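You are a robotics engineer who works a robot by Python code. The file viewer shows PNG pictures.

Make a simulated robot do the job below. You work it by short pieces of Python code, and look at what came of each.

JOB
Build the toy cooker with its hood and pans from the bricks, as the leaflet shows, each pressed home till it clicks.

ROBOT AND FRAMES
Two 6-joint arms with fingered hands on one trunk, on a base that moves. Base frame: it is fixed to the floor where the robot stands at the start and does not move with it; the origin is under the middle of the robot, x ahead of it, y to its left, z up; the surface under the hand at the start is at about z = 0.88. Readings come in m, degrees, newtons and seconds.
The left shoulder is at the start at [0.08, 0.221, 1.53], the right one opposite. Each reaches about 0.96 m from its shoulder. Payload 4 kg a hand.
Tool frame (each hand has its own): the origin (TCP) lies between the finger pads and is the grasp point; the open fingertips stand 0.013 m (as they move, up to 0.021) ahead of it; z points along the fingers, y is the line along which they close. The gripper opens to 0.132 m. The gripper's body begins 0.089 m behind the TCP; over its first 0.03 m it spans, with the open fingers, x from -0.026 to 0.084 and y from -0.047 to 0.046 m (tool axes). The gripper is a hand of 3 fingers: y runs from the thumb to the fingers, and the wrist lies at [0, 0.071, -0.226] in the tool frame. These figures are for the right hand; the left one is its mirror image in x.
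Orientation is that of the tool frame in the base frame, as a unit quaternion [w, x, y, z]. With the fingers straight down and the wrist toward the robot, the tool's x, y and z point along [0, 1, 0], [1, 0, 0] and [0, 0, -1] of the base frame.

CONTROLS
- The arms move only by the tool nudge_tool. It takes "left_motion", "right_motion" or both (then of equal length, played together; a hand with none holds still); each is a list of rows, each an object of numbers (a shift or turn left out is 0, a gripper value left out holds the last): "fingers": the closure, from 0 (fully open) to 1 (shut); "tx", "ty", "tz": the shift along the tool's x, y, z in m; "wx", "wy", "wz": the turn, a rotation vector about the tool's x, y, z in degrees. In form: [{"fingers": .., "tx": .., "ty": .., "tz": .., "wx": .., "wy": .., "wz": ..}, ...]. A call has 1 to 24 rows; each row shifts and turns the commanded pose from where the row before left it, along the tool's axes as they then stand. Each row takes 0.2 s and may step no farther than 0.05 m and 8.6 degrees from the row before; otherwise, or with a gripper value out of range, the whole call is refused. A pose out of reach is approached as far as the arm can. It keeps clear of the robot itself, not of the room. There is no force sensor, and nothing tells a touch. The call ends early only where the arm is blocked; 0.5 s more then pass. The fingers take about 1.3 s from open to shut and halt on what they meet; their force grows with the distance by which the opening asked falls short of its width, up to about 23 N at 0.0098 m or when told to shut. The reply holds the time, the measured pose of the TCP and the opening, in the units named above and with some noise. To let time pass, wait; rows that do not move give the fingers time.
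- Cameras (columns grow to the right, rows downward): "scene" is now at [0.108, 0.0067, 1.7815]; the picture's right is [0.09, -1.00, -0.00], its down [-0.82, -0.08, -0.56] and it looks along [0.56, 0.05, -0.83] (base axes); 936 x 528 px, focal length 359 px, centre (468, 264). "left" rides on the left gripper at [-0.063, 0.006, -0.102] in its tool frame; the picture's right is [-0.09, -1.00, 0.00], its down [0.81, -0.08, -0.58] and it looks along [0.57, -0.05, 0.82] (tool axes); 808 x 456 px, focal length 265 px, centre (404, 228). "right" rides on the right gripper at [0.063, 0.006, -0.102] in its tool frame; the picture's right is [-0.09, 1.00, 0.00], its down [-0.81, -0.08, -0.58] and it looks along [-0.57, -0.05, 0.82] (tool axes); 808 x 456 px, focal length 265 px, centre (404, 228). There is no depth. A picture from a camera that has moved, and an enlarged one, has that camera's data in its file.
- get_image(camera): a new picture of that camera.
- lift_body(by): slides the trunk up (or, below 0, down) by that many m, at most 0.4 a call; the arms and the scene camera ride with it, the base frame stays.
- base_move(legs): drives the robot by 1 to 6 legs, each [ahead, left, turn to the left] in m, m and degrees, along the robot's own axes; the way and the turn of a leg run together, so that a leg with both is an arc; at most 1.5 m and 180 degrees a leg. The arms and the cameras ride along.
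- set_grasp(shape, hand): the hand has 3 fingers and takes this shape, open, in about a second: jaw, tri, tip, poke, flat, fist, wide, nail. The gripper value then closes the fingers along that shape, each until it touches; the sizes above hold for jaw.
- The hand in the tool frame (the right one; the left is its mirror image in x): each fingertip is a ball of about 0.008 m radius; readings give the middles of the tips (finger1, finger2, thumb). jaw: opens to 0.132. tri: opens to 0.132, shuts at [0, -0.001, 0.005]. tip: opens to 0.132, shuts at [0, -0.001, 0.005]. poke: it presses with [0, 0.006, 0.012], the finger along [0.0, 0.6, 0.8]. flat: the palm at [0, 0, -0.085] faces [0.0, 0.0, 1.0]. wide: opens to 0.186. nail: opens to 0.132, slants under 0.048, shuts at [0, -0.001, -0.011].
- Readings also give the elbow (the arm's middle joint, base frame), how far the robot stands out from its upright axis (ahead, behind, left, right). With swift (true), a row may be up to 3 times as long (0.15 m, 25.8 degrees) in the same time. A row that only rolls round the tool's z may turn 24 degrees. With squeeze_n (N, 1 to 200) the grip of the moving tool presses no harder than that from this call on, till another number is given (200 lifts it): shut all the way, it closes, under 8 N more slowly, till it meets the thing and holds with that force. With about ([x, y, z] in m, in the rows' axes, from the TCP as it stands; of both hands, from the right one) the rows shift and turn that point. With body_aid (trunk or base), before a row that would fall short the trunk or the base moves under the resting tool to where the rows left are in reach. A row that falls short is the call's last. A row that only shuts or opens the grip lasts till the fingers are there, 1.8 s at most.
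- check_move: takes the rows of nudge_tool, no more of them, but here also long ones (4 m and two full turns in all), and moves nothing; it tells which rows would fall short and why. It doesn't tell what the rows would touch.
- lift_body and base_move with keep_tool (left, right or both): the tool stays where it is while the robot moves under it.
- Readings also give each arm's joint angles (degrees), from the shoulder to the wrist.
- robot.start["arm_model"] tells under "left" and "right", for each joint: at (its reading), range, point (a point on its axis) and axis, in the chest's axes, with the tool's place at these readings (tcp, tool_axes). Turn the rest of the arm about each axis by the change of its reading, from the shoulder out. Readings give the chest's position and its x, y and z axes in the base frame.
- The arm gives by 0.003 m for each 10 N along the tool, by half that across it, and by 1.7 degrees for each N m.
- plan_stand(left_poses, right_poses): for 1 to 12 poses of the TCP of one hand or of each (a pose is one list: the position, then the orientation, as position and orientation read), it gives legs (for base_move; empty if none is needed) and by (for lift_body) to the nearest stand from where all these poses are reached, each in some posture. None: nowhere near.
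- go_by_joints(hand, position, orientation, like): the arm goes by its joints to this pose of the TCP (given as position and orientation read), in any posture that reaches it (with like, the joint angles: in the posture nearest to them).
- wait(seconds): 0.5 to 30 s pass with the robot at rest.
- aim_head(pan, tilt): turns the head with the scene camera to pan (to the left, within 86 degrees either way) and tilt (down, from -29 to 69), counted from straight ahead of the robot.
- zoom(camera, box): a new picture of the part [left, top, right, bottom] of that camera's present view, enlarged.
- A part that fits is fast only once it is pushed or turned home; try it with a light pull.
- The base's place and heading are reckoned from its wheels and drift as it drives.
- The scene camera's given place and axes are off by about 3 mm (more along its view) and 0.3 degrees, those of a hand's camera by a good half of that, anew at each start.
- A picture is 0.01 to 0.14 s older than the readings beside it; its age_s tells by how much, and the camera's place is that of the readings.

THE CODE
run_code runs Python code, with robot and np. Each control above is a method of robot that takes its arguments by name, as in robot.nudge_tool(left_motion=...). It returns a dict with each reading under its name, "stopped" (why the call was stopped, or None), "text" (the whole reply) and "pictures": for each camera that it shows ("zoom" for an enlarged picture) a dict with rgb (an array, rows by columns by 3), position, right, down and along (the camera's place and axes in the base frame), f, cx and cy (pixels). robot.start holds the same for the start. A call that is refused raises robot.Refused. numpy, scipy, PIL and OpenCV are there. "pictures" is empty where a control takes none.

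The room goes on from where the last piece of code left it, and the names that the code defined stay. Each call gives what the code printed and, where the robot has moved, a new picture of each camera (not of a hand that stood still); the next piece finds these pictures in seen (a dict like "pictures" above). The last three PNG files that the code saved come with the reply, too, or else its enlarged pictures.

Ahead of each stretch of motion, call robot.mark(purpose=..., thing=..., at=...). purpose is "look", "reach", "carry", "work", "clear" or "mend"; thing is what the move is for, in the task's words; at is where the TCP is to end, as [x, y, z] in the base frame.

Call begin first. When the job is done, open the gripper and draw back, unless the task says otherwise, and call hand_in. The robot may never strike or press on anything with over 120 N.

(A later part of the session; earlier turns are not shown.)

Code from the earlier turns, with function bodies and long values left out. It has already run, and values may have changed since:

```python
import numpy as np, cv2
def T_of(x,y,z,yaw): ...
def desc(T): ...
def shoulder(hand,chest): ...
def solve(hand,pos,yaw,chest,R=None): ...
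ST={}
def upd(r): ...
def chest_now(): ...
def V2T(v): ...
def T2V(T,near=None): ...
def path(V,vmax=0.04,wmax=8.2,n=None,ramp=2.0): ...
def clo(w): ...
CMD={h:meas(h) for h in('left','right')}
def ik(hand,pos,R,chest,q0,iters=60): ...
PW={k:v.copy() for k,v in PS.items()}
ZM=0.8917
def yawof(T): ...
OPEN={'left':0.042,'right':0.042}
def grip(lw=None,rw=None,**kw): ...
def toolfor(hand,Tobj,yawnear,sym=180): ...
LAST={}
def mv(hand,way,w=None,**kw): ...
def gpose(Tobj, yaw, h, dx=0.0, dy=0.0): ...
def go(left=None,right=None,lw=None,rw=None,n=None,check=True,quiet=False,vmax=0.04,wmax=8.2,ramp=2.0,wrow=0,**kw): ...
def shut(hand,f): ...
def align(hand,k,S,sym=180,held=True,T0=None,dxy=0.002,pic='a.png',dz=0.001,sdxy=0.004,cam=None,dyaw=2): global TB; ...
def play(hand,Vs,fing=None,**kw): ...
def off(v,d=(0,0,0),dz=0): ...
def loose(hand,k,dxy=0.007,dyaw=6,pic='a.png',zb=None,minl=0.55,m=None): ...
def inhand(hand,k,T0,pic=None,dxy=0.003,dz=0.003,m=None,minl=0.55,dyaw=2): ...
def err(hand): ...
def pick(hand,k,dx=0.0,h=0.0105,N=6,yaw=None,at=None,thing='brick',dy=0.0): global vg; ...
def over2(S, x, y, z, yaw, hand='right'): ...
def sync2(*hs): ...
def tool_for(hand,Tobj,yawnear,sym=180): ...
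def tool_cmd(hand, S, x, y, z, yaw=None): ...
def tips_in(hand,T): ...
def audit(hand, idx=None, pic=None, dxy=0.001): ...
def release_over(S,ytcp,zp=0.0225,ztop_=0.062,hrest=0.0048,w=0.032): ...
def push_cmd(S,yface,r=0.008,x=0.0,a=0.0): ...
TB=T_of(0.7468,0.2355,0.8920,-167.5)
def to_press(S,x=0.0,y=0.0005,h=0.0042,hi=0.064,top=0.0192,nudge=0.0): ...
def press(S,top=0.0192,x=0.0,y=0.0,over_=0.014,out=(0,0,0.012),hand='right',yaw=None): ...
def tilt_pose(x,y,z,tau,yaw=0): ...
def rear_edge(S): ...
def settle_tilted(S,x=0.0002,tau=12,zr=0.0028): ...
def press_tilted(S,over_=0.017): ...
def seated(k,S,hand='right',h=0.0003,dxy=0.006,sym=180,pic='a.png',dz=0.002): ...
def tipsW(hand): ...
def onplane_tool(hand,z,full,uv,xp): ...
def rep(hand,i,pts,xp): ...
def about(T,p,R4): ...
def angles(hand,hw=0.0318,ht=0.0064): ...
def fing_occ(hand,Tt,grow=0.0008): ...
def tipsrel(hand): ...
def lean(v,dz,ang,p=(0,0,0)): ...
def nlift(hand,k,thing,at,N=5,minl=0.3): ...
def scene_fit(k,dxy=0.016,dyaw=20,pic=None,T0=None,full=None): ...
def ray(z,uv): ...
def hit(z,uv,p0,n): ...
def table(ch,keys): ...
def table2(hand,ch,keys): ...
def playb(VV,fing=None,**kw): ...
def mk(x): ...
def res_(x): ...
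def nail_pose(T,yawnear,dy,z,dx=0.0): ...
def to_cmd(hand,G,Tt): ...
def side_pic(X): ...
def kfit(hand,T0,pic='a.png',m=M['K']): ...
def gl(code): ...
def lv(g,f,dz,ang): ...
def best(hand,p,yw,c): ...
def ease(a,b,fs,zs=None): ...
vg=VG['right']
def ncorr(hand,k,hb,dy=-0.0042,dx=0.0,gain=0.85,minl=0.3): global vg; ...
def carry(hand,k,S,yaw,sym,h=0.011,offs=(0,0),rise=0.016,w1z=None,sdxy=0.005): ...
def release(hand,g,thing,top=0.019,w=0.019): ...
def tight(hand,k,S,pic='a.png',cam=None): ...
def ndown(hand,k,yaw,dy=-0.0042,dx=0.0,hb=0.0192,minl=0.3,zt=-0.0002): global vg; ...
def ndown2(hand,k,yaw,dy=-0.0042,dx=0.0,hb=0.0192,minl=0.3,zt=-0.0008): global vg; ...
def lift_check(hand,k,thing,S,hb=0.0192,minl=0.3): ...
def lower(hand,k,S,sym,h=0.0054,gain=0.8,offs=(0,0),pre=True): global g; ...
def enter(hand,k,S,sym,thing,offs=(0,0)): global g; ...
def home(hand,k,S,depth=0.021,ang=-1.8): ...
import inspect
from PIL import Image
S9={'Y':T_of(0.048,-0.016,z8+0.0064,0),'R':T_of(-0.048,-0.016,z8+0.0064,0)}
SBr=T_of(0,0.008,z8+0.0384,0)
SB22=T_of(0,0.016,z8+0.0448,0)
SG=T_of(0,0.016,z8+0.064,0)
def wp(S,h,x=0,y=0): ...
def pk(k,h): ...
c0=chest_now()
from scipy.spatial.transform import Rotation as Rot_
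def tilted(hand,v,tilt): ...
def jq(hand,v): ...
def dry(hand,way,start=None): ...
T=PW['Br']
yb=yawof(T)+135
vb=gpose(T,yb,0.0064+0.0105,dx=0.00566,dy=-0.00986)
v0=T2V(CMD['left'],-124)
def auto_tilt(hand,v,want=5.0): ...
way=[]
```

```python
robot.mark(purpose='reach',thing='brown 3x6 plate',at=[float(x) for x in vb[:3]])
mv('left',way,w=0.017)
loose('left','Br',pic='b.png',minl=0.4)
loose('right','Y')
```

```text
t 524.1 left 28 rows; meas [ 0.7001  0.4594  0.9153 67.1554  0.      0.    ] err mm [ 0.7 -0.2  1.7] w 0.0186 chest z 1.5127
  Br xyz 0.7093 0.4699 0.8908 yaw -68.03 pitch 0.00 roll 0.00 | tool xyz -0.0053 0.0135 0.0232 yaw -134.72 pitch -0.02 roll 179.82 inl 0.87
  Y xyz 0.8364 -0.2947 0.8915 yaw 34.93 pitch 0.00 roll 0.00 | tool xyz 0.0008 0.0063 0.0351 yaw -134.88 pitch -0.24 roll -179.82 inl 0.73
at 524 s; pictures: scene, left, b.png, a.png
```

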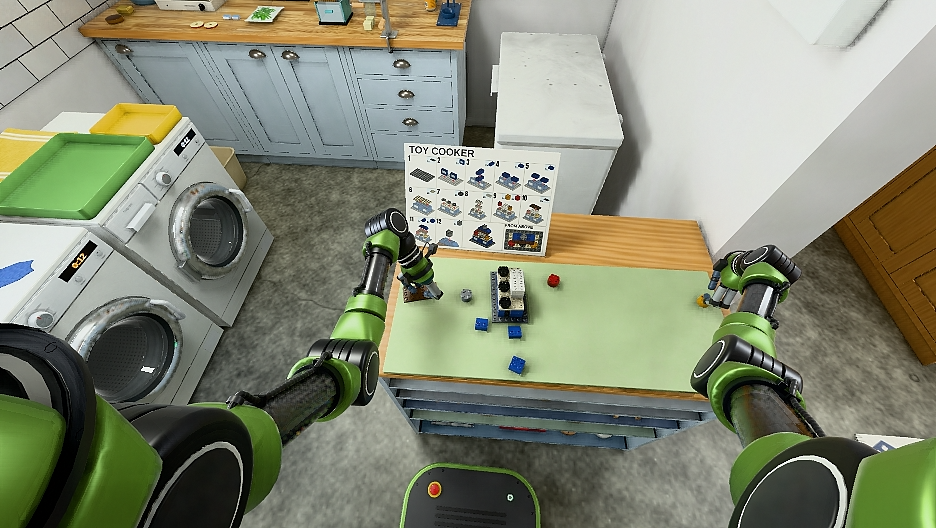

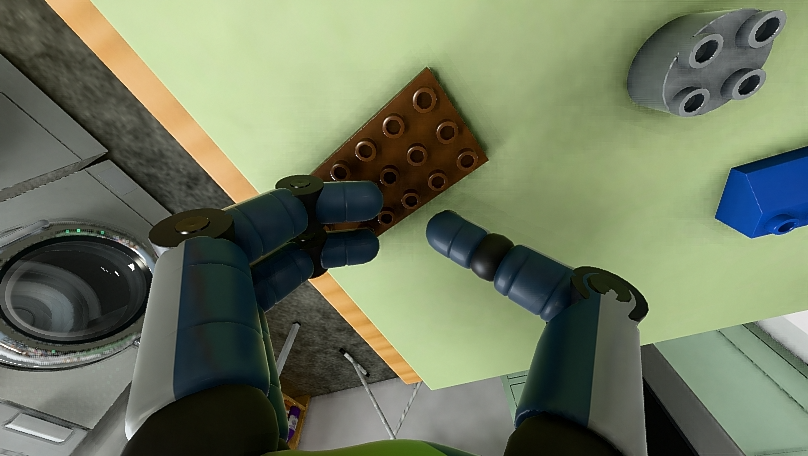

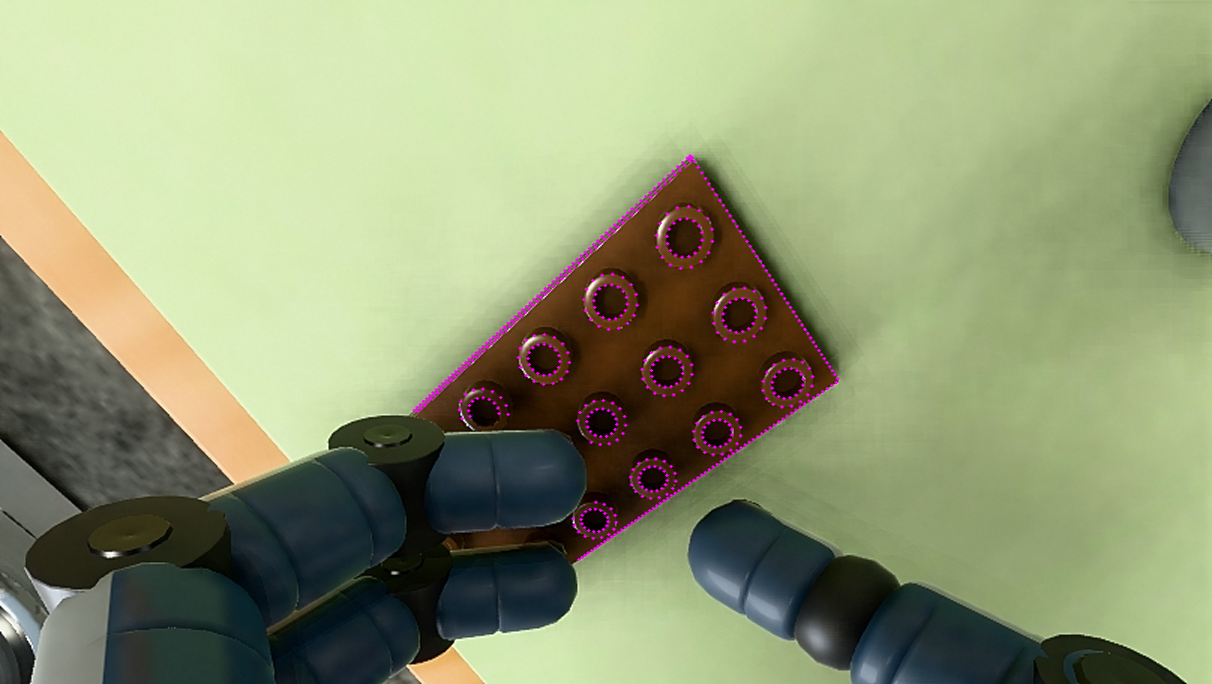

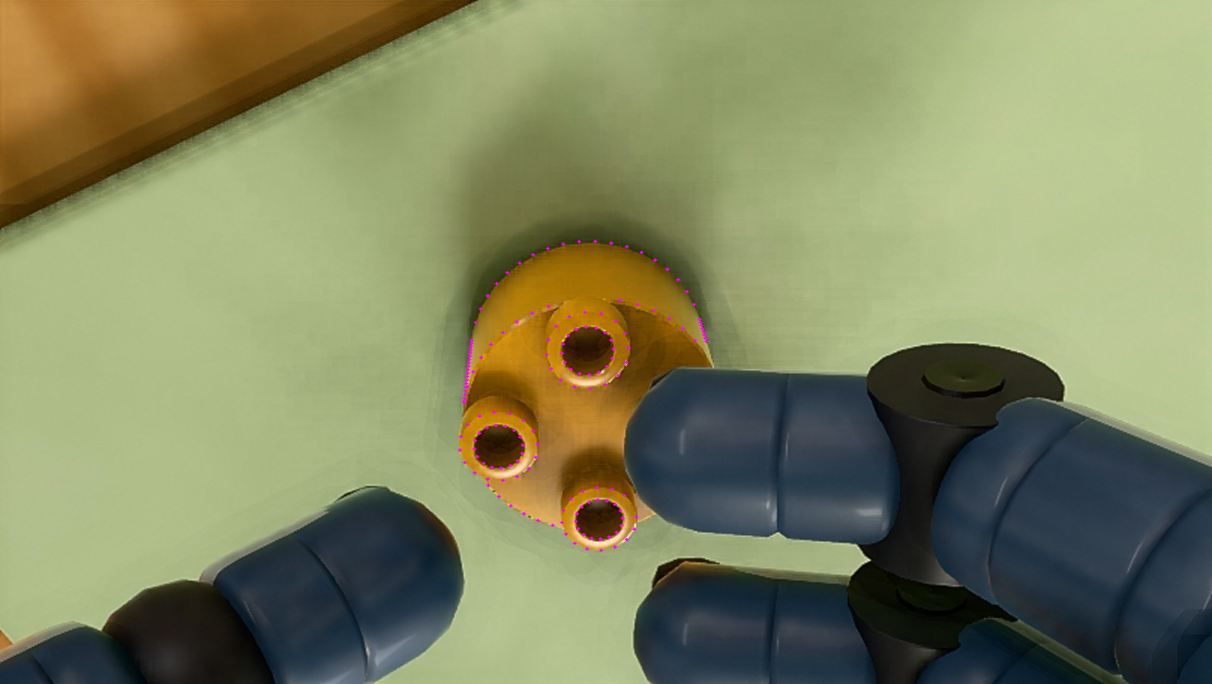

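```python
z=robot.zoom(camera='scene',box=[465,215,555,266])['pictures']['zoom']['rgb'];Image.fromarray(z).save('c.png')
T=PW['Y'];robot.mark(purpose='reach',thing='yellow round brick',at=[float(T[0,3]),float(T[1,3]),float(ZM+0.0192)])
ndown2('right','Y',yawof(T)-225)
```

```text
t 525.0 err mm [ 1.2  0.  -0.7] w 0.0174 None
 world xyz 0.8345 -0.2949 0.8903 yaw 35.06 pitch -0.64 roll 0.24 | tool xyz -0.0003 0.0030 0.0233 yaw -135.05 pitch 0.93 roll -179.96 inl 0.76 [[11.6, 16.8, -10.7], [-13.0, 17.6, -11.1], [-0.3, -17.2, -11.8]]
   settled err mm [ 0.1  0.  -0.9]
   off mm [-0.3 -1.2  4.9]
 t 525.9 err mm [ 1.   1.2 -0.1] w 0.0174 None
 world xyz 0.8347 -0.2941 0.8906 yaw 35.18 pitch -0.51 roll 0.29 | tool xyz -0.0001 0.0044 0.0180 yaw -135.09 pitch 0.86 roll -179.83 inl 0.84 [[11.6, 16.8, -10.7], [-13.0, 17.6, -11.1], [-0.3, -17.2, -11.8]]
   settled err mm [ 0.6  0.7 -0.9]
   tips from part origin, tool axes, height mm [[11.7, 12.4, 28.7], [-12.9, 13.2, 29.1], [-0.2, -21.6, 29.8]]
at 526 s; pictures: scene, right, c.png, b.png, a.png
```

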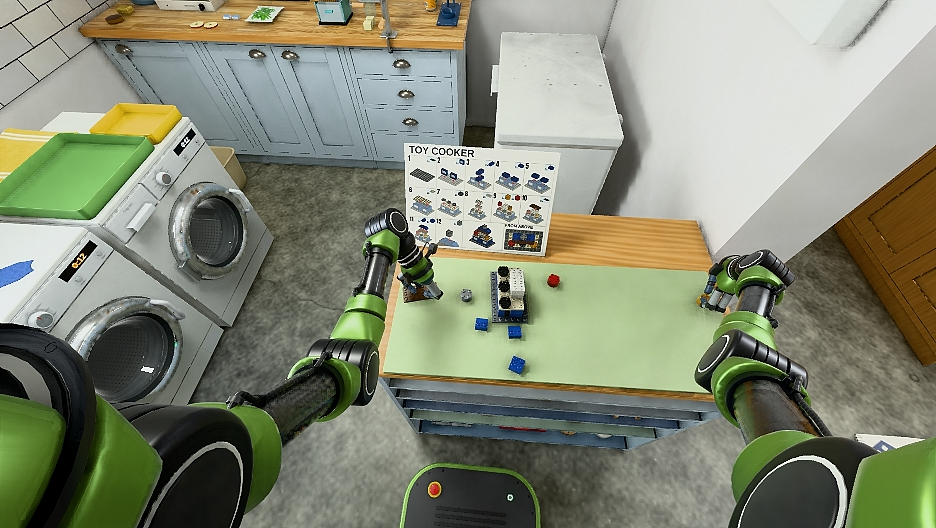

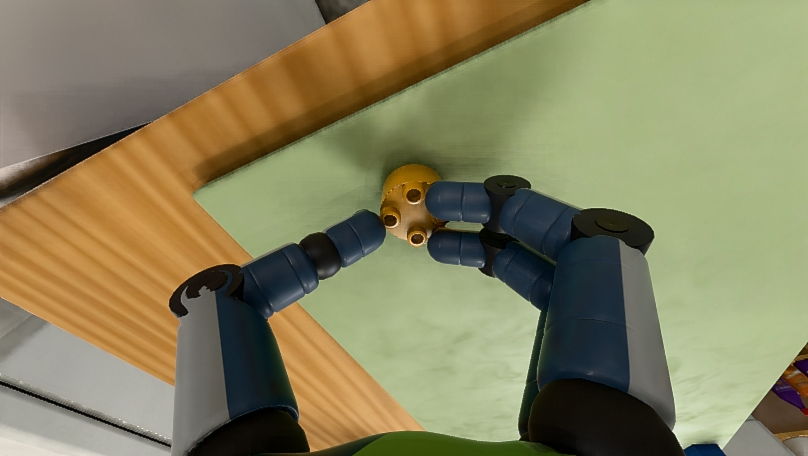

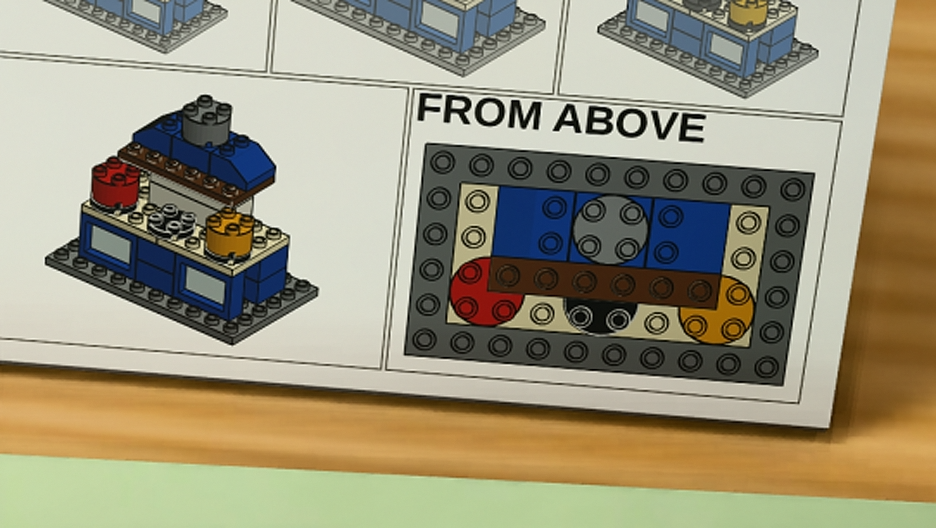

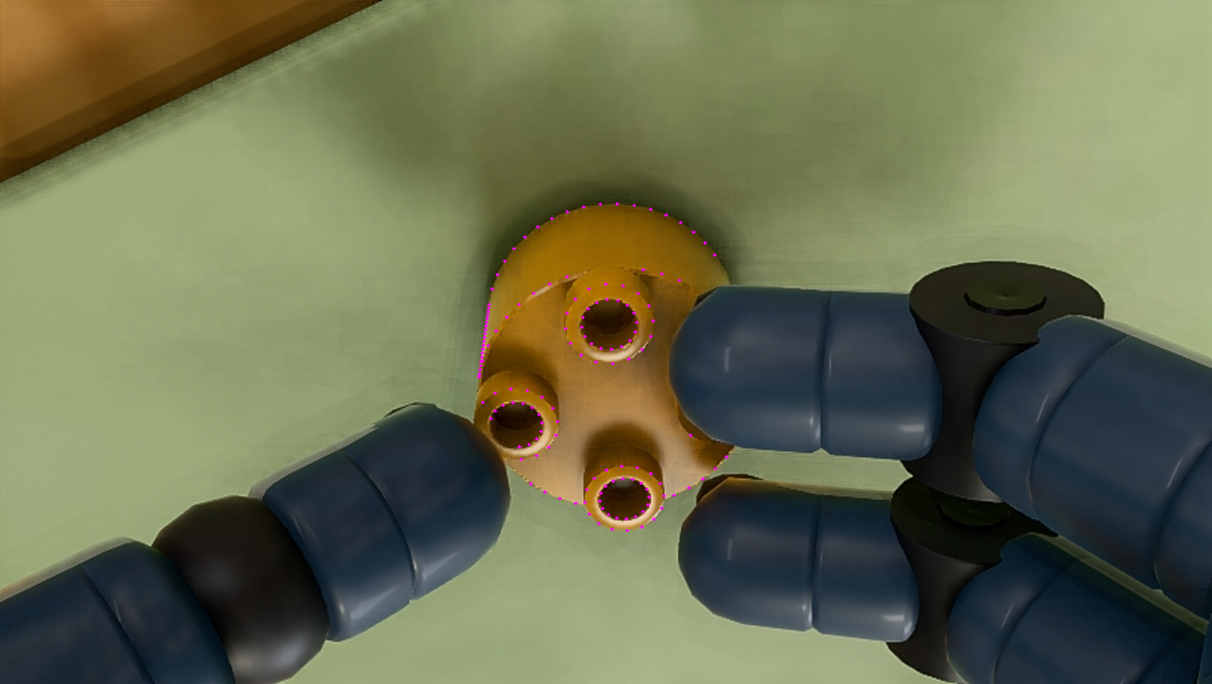

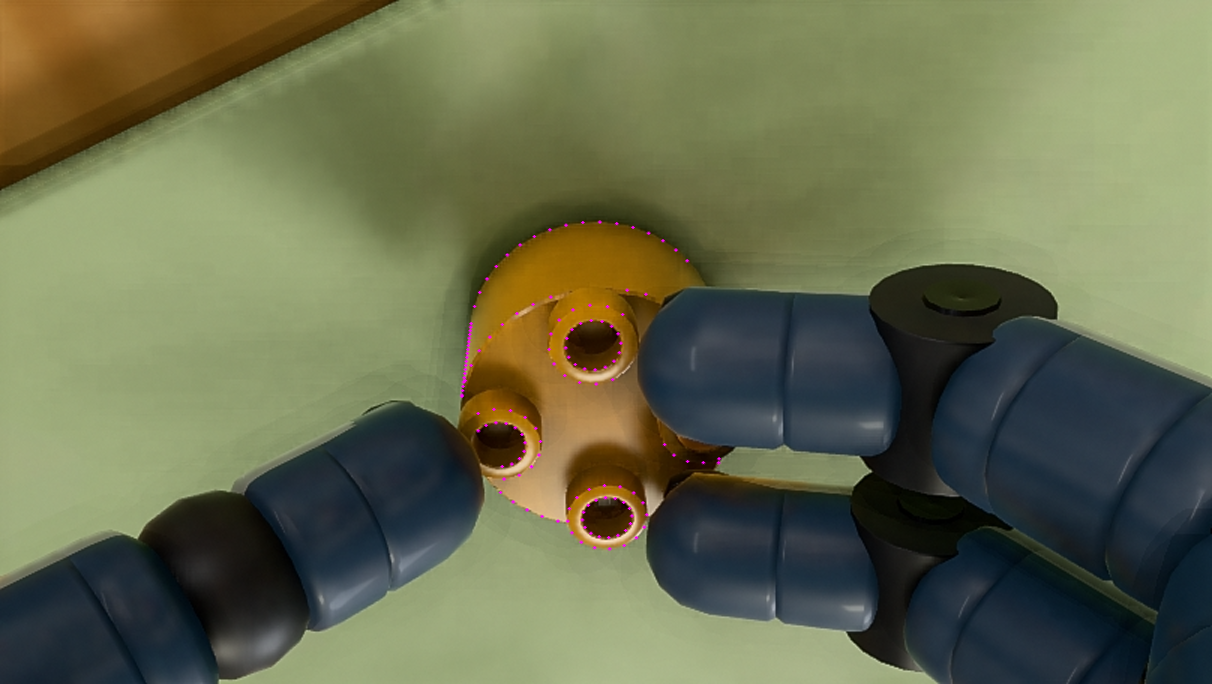

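```python
shut('right',5)
T=inhand('right','Y',LAST['T'],pic='a.png',dxy=0.002,dz=0.002,minl=0.3);err('right');tipsrel('right')
```

```text
t 526.7 w 0.0132 tips [[0.0123, 0.0135, -0.0117], [-0.0115, 0.0143, -0.0113], [0.0002, -0.0144, -0.0128]] gap 0.0113 None
 world xyz 0.8347 -0.2959 0.8908 yaw 35.18 pitch 1.34 roll 2.02 | tool xyz -0.0002 0.0051 0.0185 yaw -135.12 pitch -0.98 roll -178.11 inl 0.78 [[12.3, 13.5, -11.7], [-11.5, 14.3, -11.3], [0.2, -14.4, -12.8]]
   settled err mm [ 1.3 -1.3 -0.3]
   tips from part origin, tool axes, height mm [[12.5, 8.4, 30.2], [-11.3, 9.2, 29.8], [0.4, -19.5, 31.3]]
at 527 s; pictures: scene, right, a.png
```

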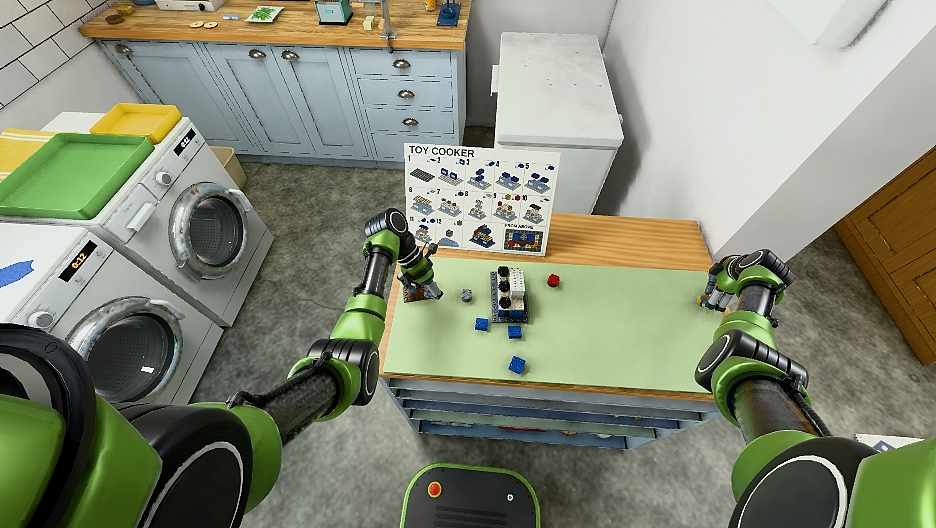

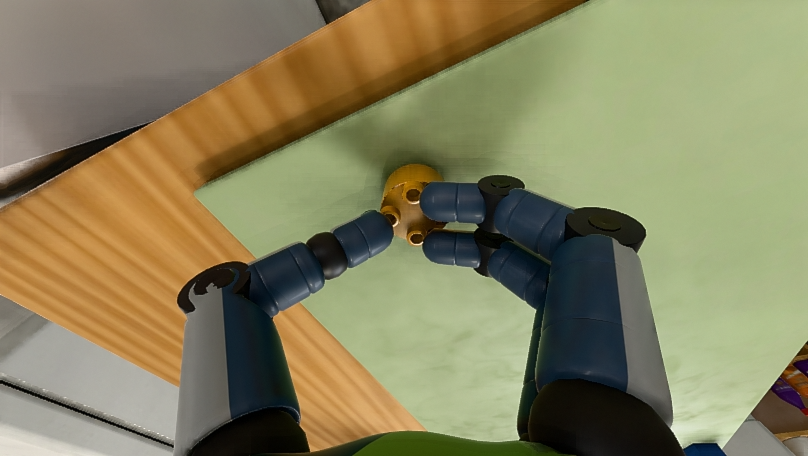

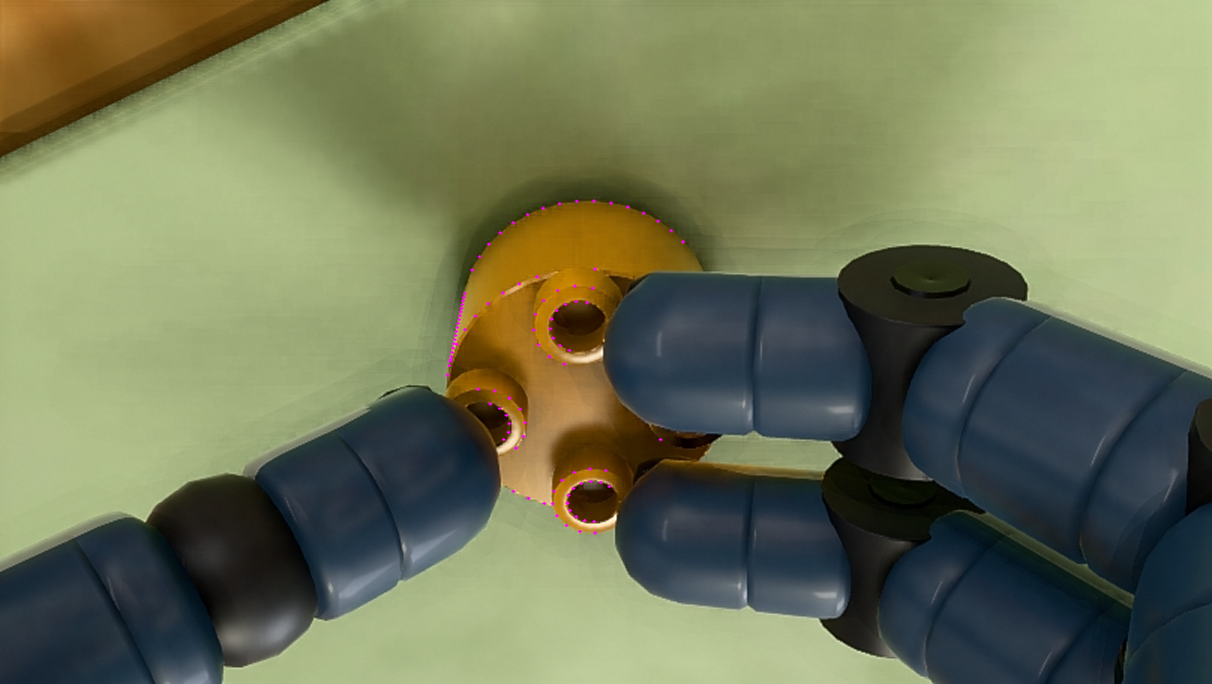

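```python
lift_check('right','Y','yellow round brick',S9['Y'])
print(desc(TB))
```

```text
t 527.6 err mm [ 1.1  0.6 -0.9] w 0.0113 None
 world xyz 0.8344 -0.2933 0.8989 yaw 35.33 pitch 3.21 roll 3.58 | tool xyz -0.0001 0.0058 0.0191 yaw -135.25 pitch -2.85 roll -176.59 inl 0.78 [[12.3, 13.5, -11.7], [-11.5, 14.3, -11.3], [0.4, -15.1, -12.2]]
   tips from part origin, tool axes, height mm [[12.4, 7.7, 30.8], [-11.4, 8.5, 30.4], [0.5, -20.9, 31.3]]
xyz 0.7476 0.2274 0.8929 yaw -168.93 pitch 0.08 roll 0.03
at 528 s; pictures: scene, right, a.png
```

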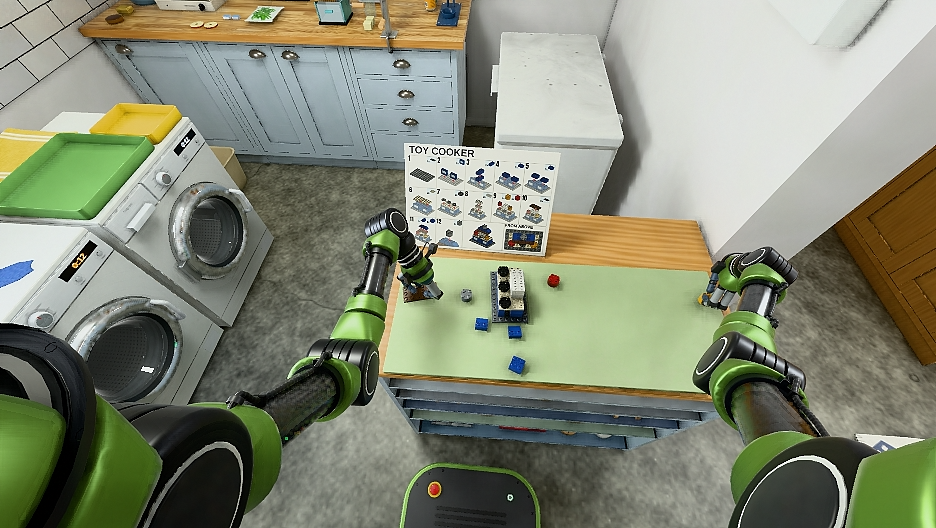

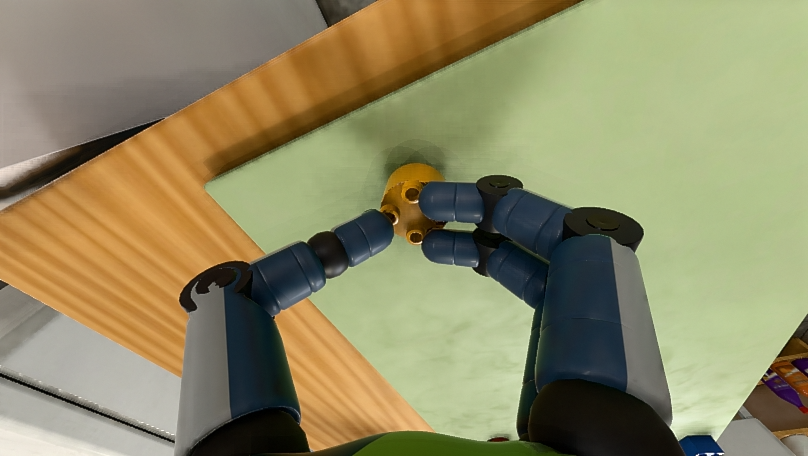

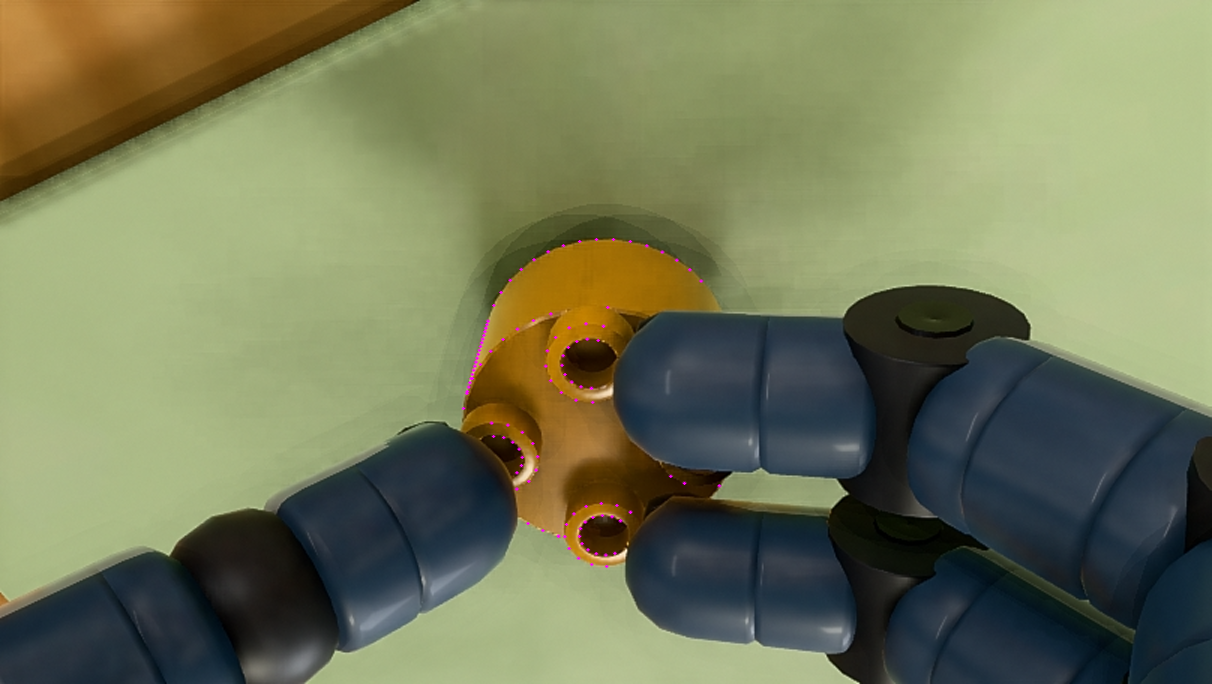

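```python
r=upd(robot.wait(seconds=0.5));print(r['clock'],r['right_grip_width'])
T=inhand('right','Y',LAST['T'],pic='a.png',dxy=0.001,dz=0.001,minl=0.3);tipsrel('right')
```

```text
528.1 0.0112
 world xyz 0.8346 -0.2935 0.8988 yaw 35.49 pitch 3.58 roll 3.80 | tool xyz -0.0001 0.0059 0.0192 yaw -135.41 pitch -3.23 roll -176.37 inl 0.72 [[12.3, 13.5, -11.7], [-11.5, 14.3, -11.3], [0.4, -15.1, -12.2]]
   tips from part origin, tool axes, height mm [[12.4, 7.6, 30.9], [-11.4, 8.4, 30.5], [0.5, -21.0, 31.4]]
at 528 s; pictures: scene, a.png
```

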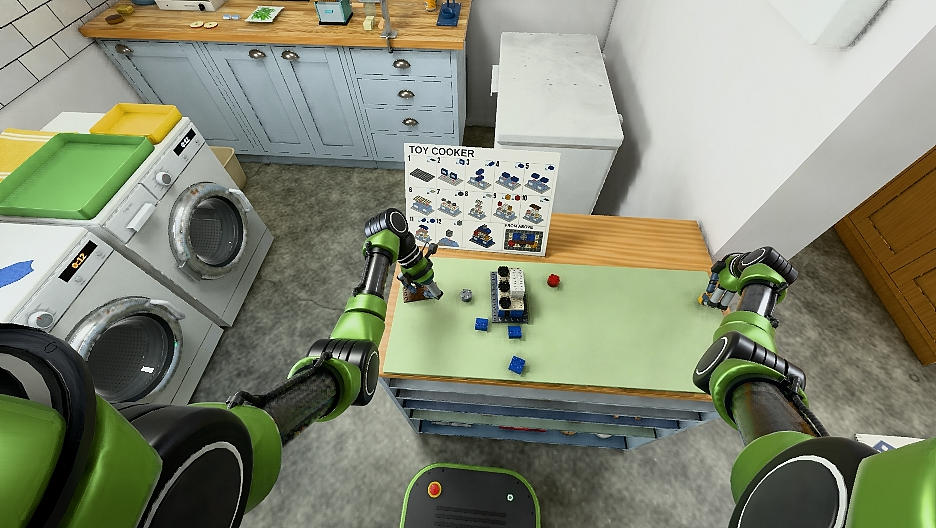

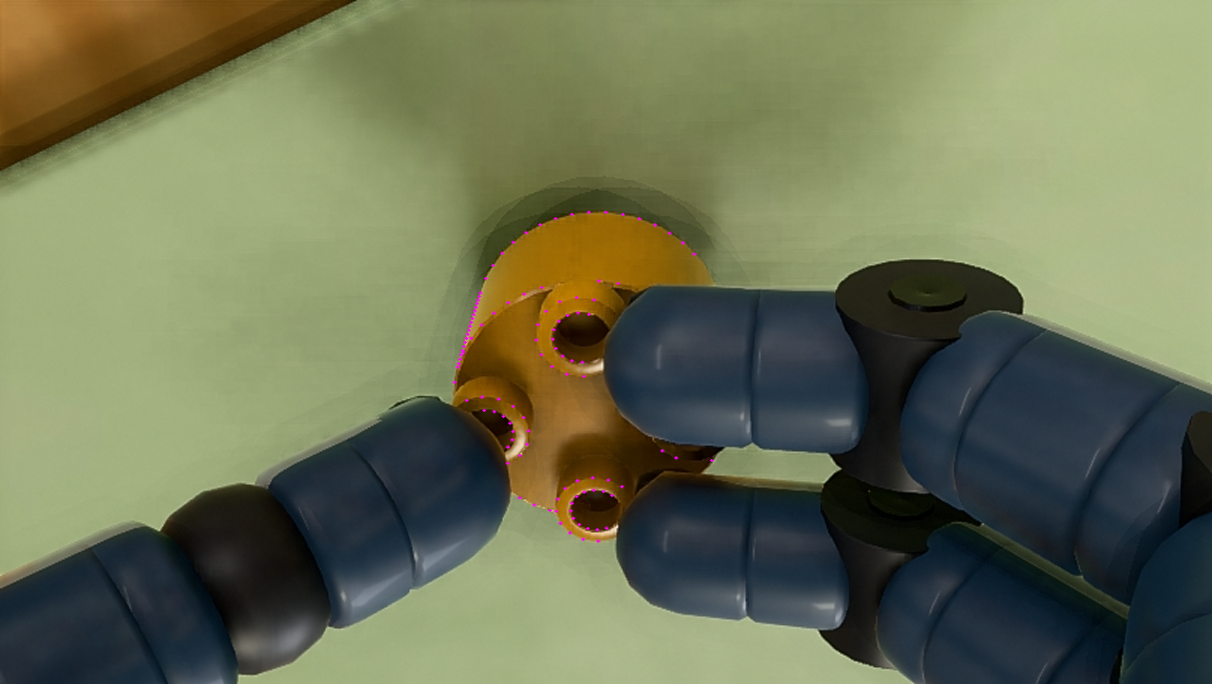

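```python
robot.mark(purpose='mend',thing='yellow round brick',at=[float(vg[0]),float(vg[1]),float(ZM+0.0155)])
play('right',[off(vg,dz=0.004),off(vg,dz=0.0012),off(vg,dz=0.0012),off(vg,dz=0.008),off(vg,dz=0.021)],fing=[None,None,clo(0.022),None,None]);OPEN['right']=0.022
upd(robot.set_grasp(shape='jaw',hand='right'));OPEN['right']=0.132
print(ST['right_fingertips'],ST['right_position'])
loose('right','Y',dxy=0.004)
```

```text
t 530.4 err mm [ 1.6  1.2 -1.8] w 0.0217 None
[[0.0128, 0.0704, 0.0067], [-0.0122, 0.0702, 0.0061], [-0.0001, -0.0734, 0.0049]] [0.8402, -0.2946, 0.9286]
  Y xyz 0.8355 -0.2946 0.8917 yaw 35.08 pitch 0.00 roll 0.00 | tool xyz 0.0007 0.0055 0.0368 yaw -134.97 pitch 0.35 roll 179.82 inl 0.78
at 531 s; pictures: scene, right, a.png
```

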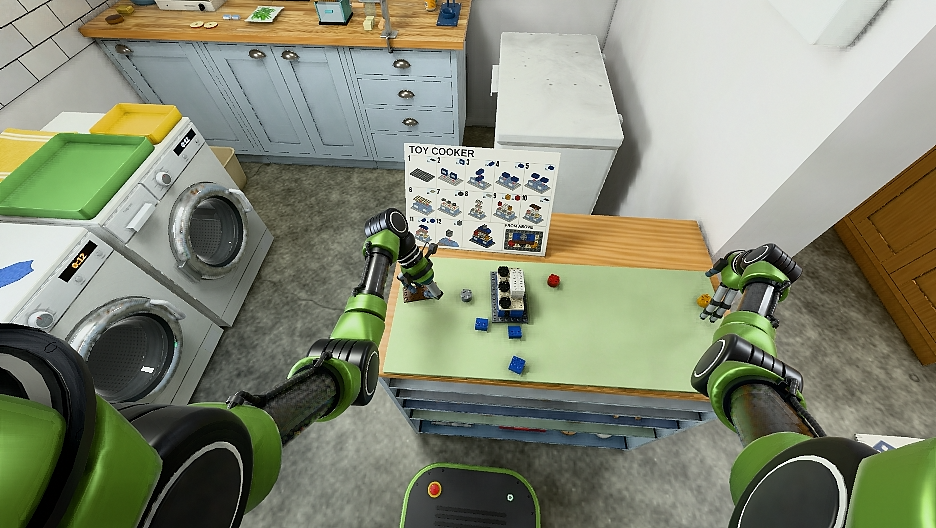

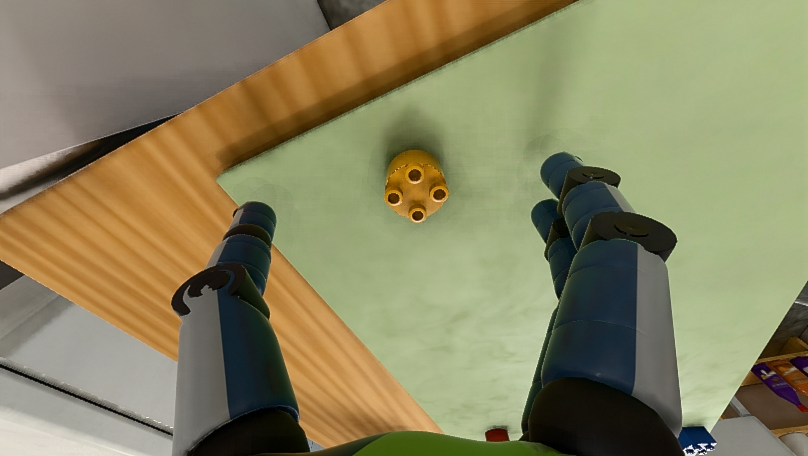

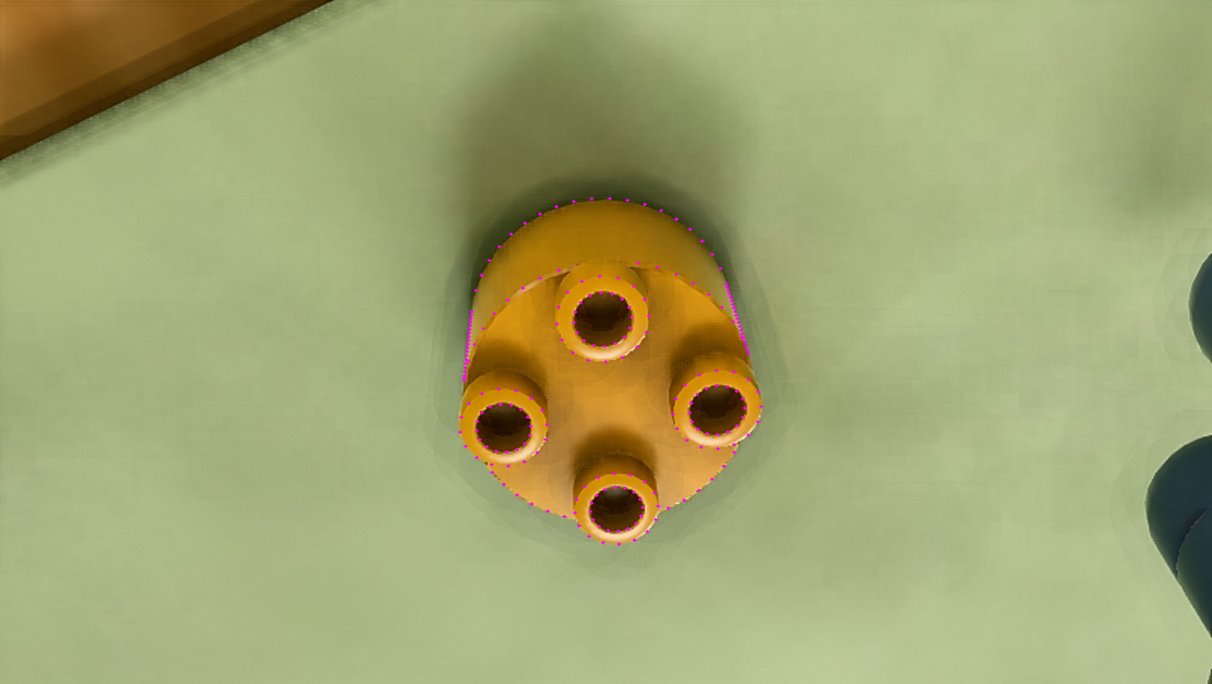

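```python
T=PW['Y'];robot.mark(purpose='reach',thing='yellow round brick',at=[float(T[0,3]),float(T[1,3]),float(ZM+0.0155)])
grip(rw=0.040,squeeze_n=200)
pick('right','Y',h=0.0105,dy=-0.0012,yaw=yawof(T)-225,thing='yellow round brick',at=[float(x) for x in wp(S9['Y'],0.0155)])
tipsrel('right')
```

```text
t 533.5 right w 0.0402 tips [[0.0114, 0.0275, 0.005], [-0.0117, 0.0279, 0.0045], [0.0003, -0.0287, 0.0033]] pos [0.8402, -0.2946, 0.9286] None
 t 534.7 err mm [ 2.3  0.8 -2. ] w 0.0391 None
 t 535.9 w 0.0254 tips [[0.0121, 0.0211, 0.0047], [-0.0123, 0.0202, 0.0044], [0.0001, -0.0212, 0.0039]] gap 0.0248 None
 world xyz 0.8353 -0.2946 0.8916 yaw 35.13 pitch -1.50 roll 0.28 | tool xyz 0.0002 0.0016 0.0149 yaw -135.04 pitch 1.38 roll -179.78 inl 0.86 [[12.1, 21.1, 4.7], [-12.3, 20.2, 4.4], [0.1, -21.2, 3.9]]
   settled err mm [ 3.   0.9 -2.7]
 t 536.6 err mm [ 1.2  0.6 -0.8] w 0.0249 None
 world xyz 0.8332 -0.2949 0.9022 yaw 35.23 pitch -1.58 roll -0.28 | tool xyz 0.0004 0.0017 0.0149 yaw -135.16 pitch 1.42 roll 179.60 inl 0.87 [[12.1, 21.1, 4.7], [-12.3, 20.2, 4.4], [0.1, -21.2, 3.9]]
   settled err mm [ 1.   0.7 -1.1]
   tips from part origin, tool axes, height mm [[11.7, 19.4, 10.2], [-12.7, 18.5, 10.5], [-0.3, -22.9, 11.0]]
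at 537 s; pictures: scene, right, b.png, a.png
```

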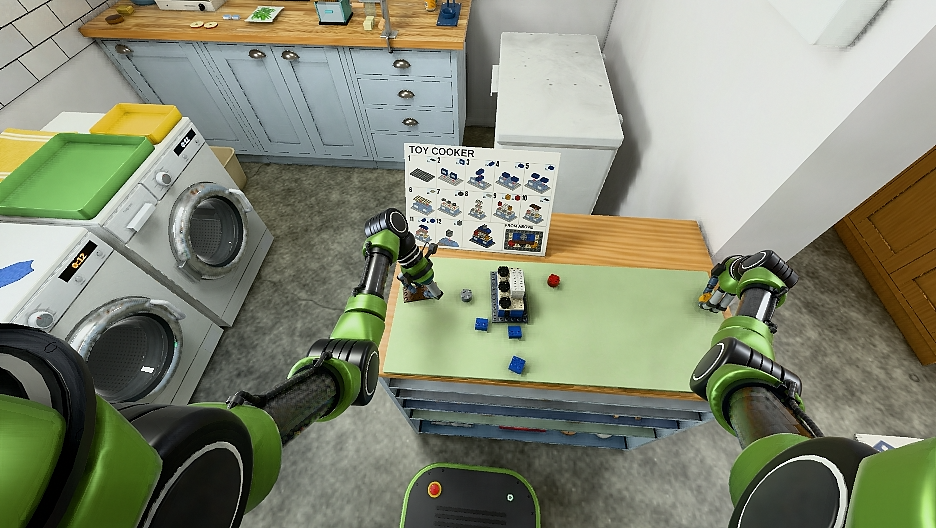

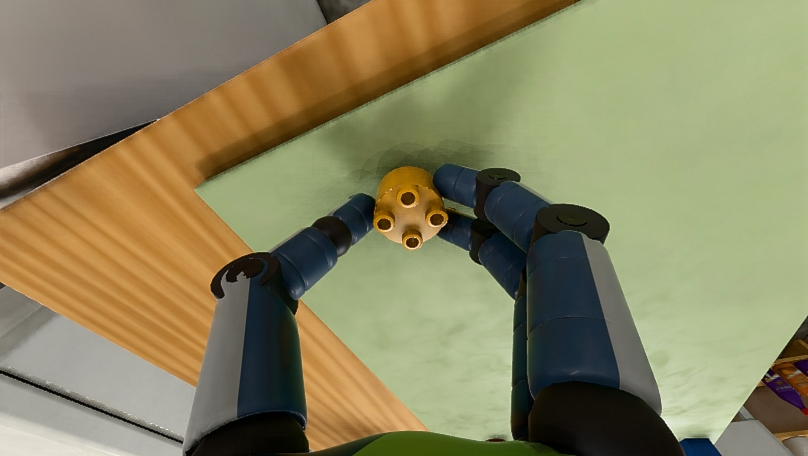

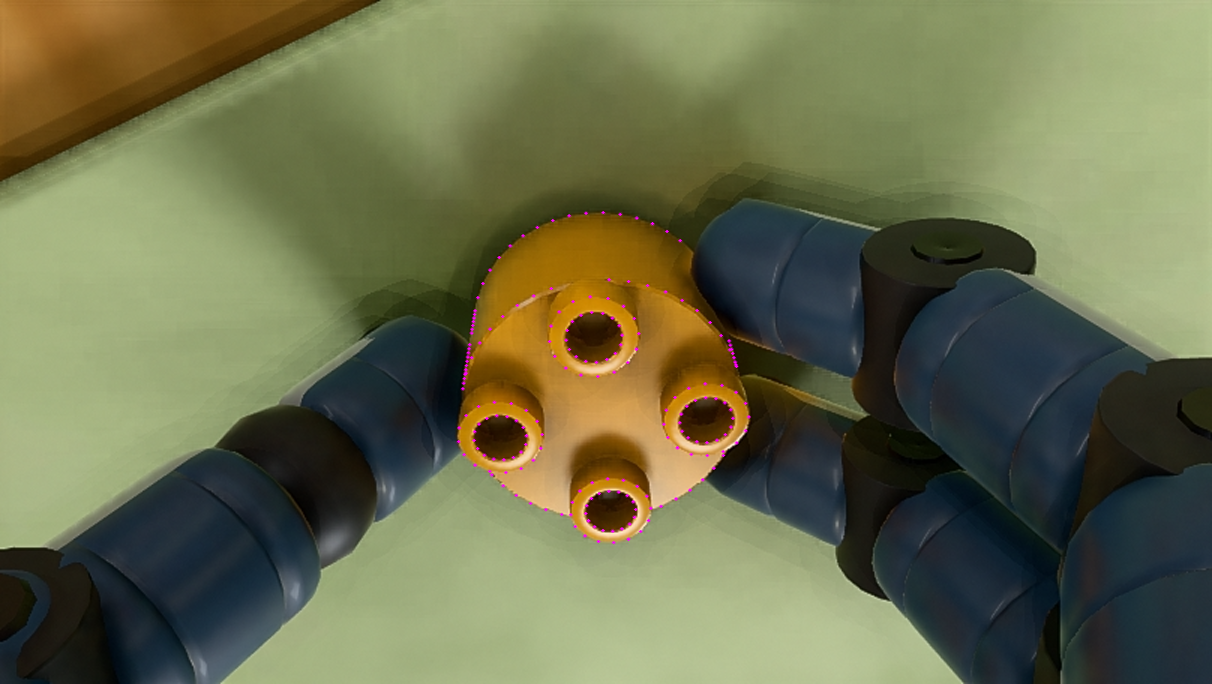

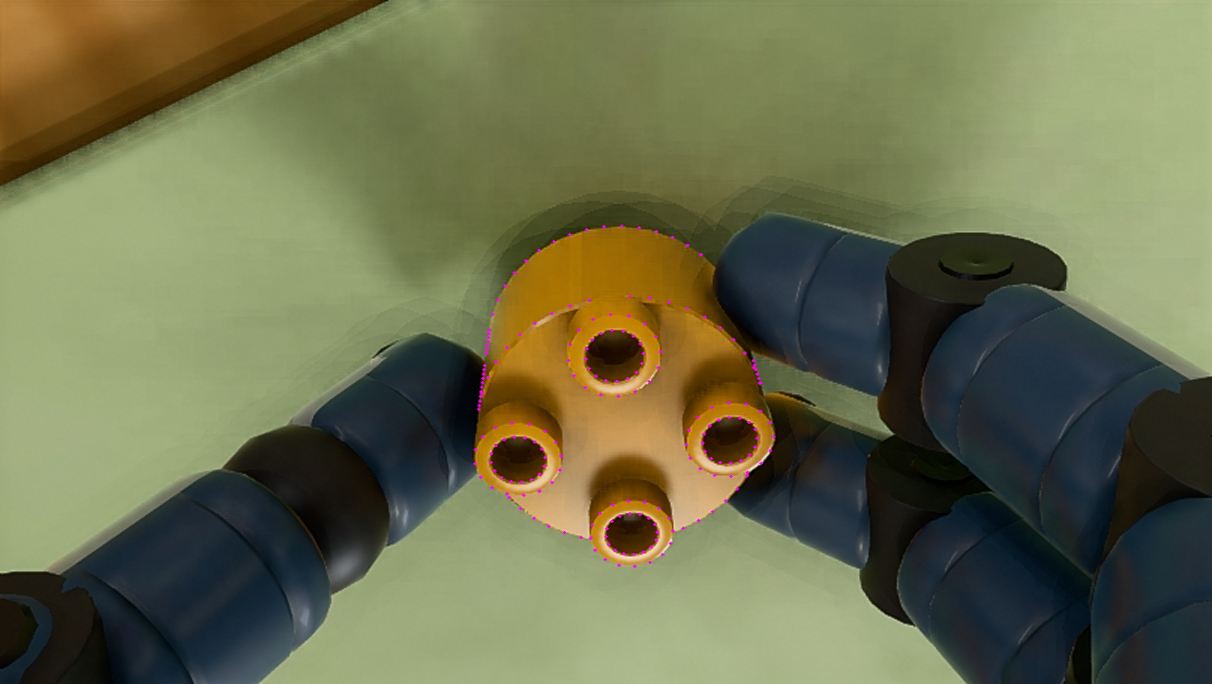

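```python
def carry2(hand,k,S,yaw,sym,vias,h=0.011,offs=(0,0),sdxy=0.005,first=(0.2,0.45)):
    vh=toolfor(hand,TB@S@T_of(offs[0],offs[1],h,0),yaw,sym=sym)
    v0=T2V(CMD[hand],yaw)
    W=[off(vh,TB[:3,:3]@np.array(d)) for d in vias]
    L=np.linalg.norm(vh[:2]-v0[:2])
    for w in W: f=min(0.9,np.linalg.norm(w[:2]-vh[:2])/L);w[3:]=vh[3:]*(1-f)+v0[3:]*f
    w1=v0*(1-first[0])+W[0]*first[0];w1[2]=v0[2]*(1-first[1])+W[0][2]*first[1]
    mv(hand,[w1]+W+[vh])
    align(hand,k,S,sym=sym,dxy=0.002,sdxy=sdxy);err(hand);tipsrel(hand)
carry2('right','Y',S9['Y'],-124,90,[(0.034,0.075,0.016),(0.012,0.008,0.009)],sdxy=0.007)
```

```text
t 541.0 right 16 rows; meas [   0.6977    0.2381    0.9767 -124.4414   -1.4493   -0.0307] err mm [-0.3  2.2  1.3] w 0.0249 chest z 1.5118
 in-hand change [ 0.07 -0.18 -0.14 -0.32 -0.07 -0.08]
 struct xyz 0.7465 0.2281 0.8931 yaw -168.77 pitch -0.12 roll -0.09 inl 0.77 n 1718 | part inl 0.89 n 186
 part vs slot: mm [-1.08 -1.16 11.69] deg [-0.06  0.6  -0.67] | tool [   0.6978    0.2376    0.9766 -124.5174   -1.3652   -0.0203]
   settled err mm [-0.1  1.7  1.2]
   tips from part origin, tool axes, height mm [[11.7, 19.6, 10.3], [-12.7, 18.7, 10.6], [-0.3, -22.5, 11.7]]
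at 541 s; pictures: scene, right, a.png
```

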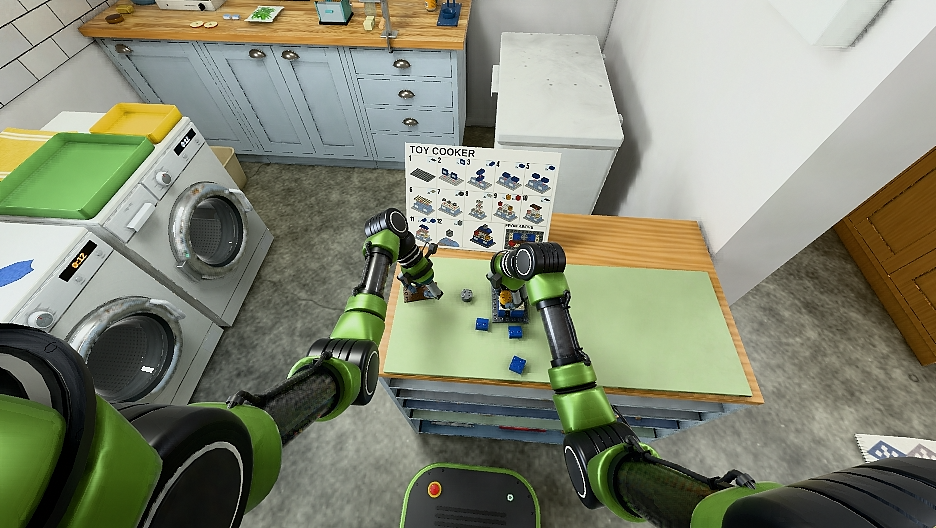

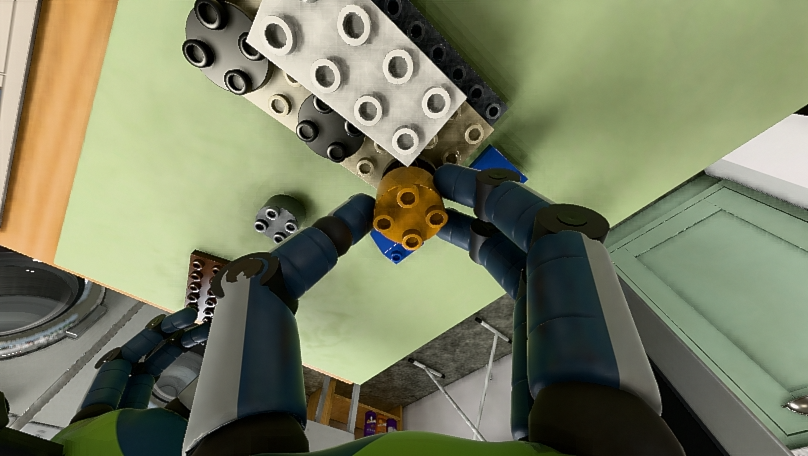

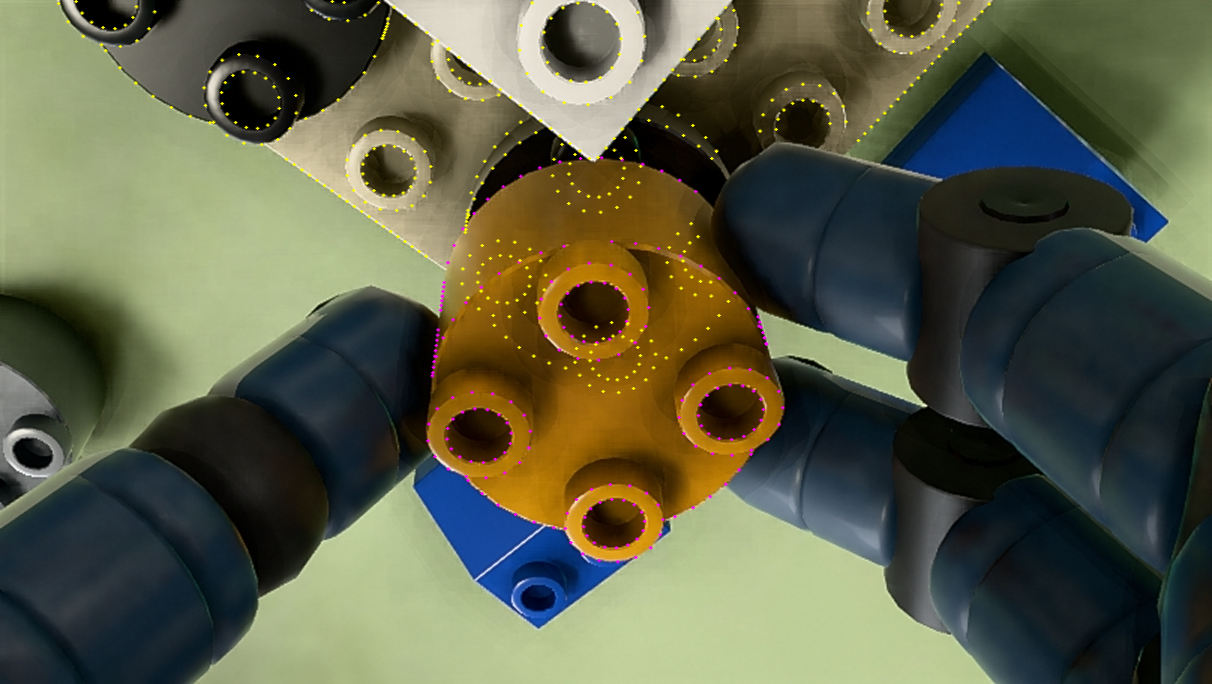

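```python
lower('right','Y',S9['Y'],90)
```

```text
t 541.9 err mm [ 1.2 -0.3  0.7] w 0.0248 None
 in-hand change [ 0.01 -0.07  0.01 -0.03  0.02  0.03]
 struct xyz 0.7459 0.2297 0.8926 yaw -168.78 pitch -0.08 roll -0.13 inl 0.77 n 1598 | part inl 0.87 n 182
 part vs slot: mm [-0.98  0.83  4.95] deg [-0.02  0.09  0.38] | tool [   0.6975    0.2372    0.9694 -123.5039   -1.4388    0.4585]
   settled err mm [0.  2.3 0.3]
   tips from part origin, tool axes, height mm [[11.6, 19.6, 10.3], [-12.8, 18.7, 10.6], [-0.9, -22.2, 10.7]]
at 542 s; pictures: scene, right, a.png
```

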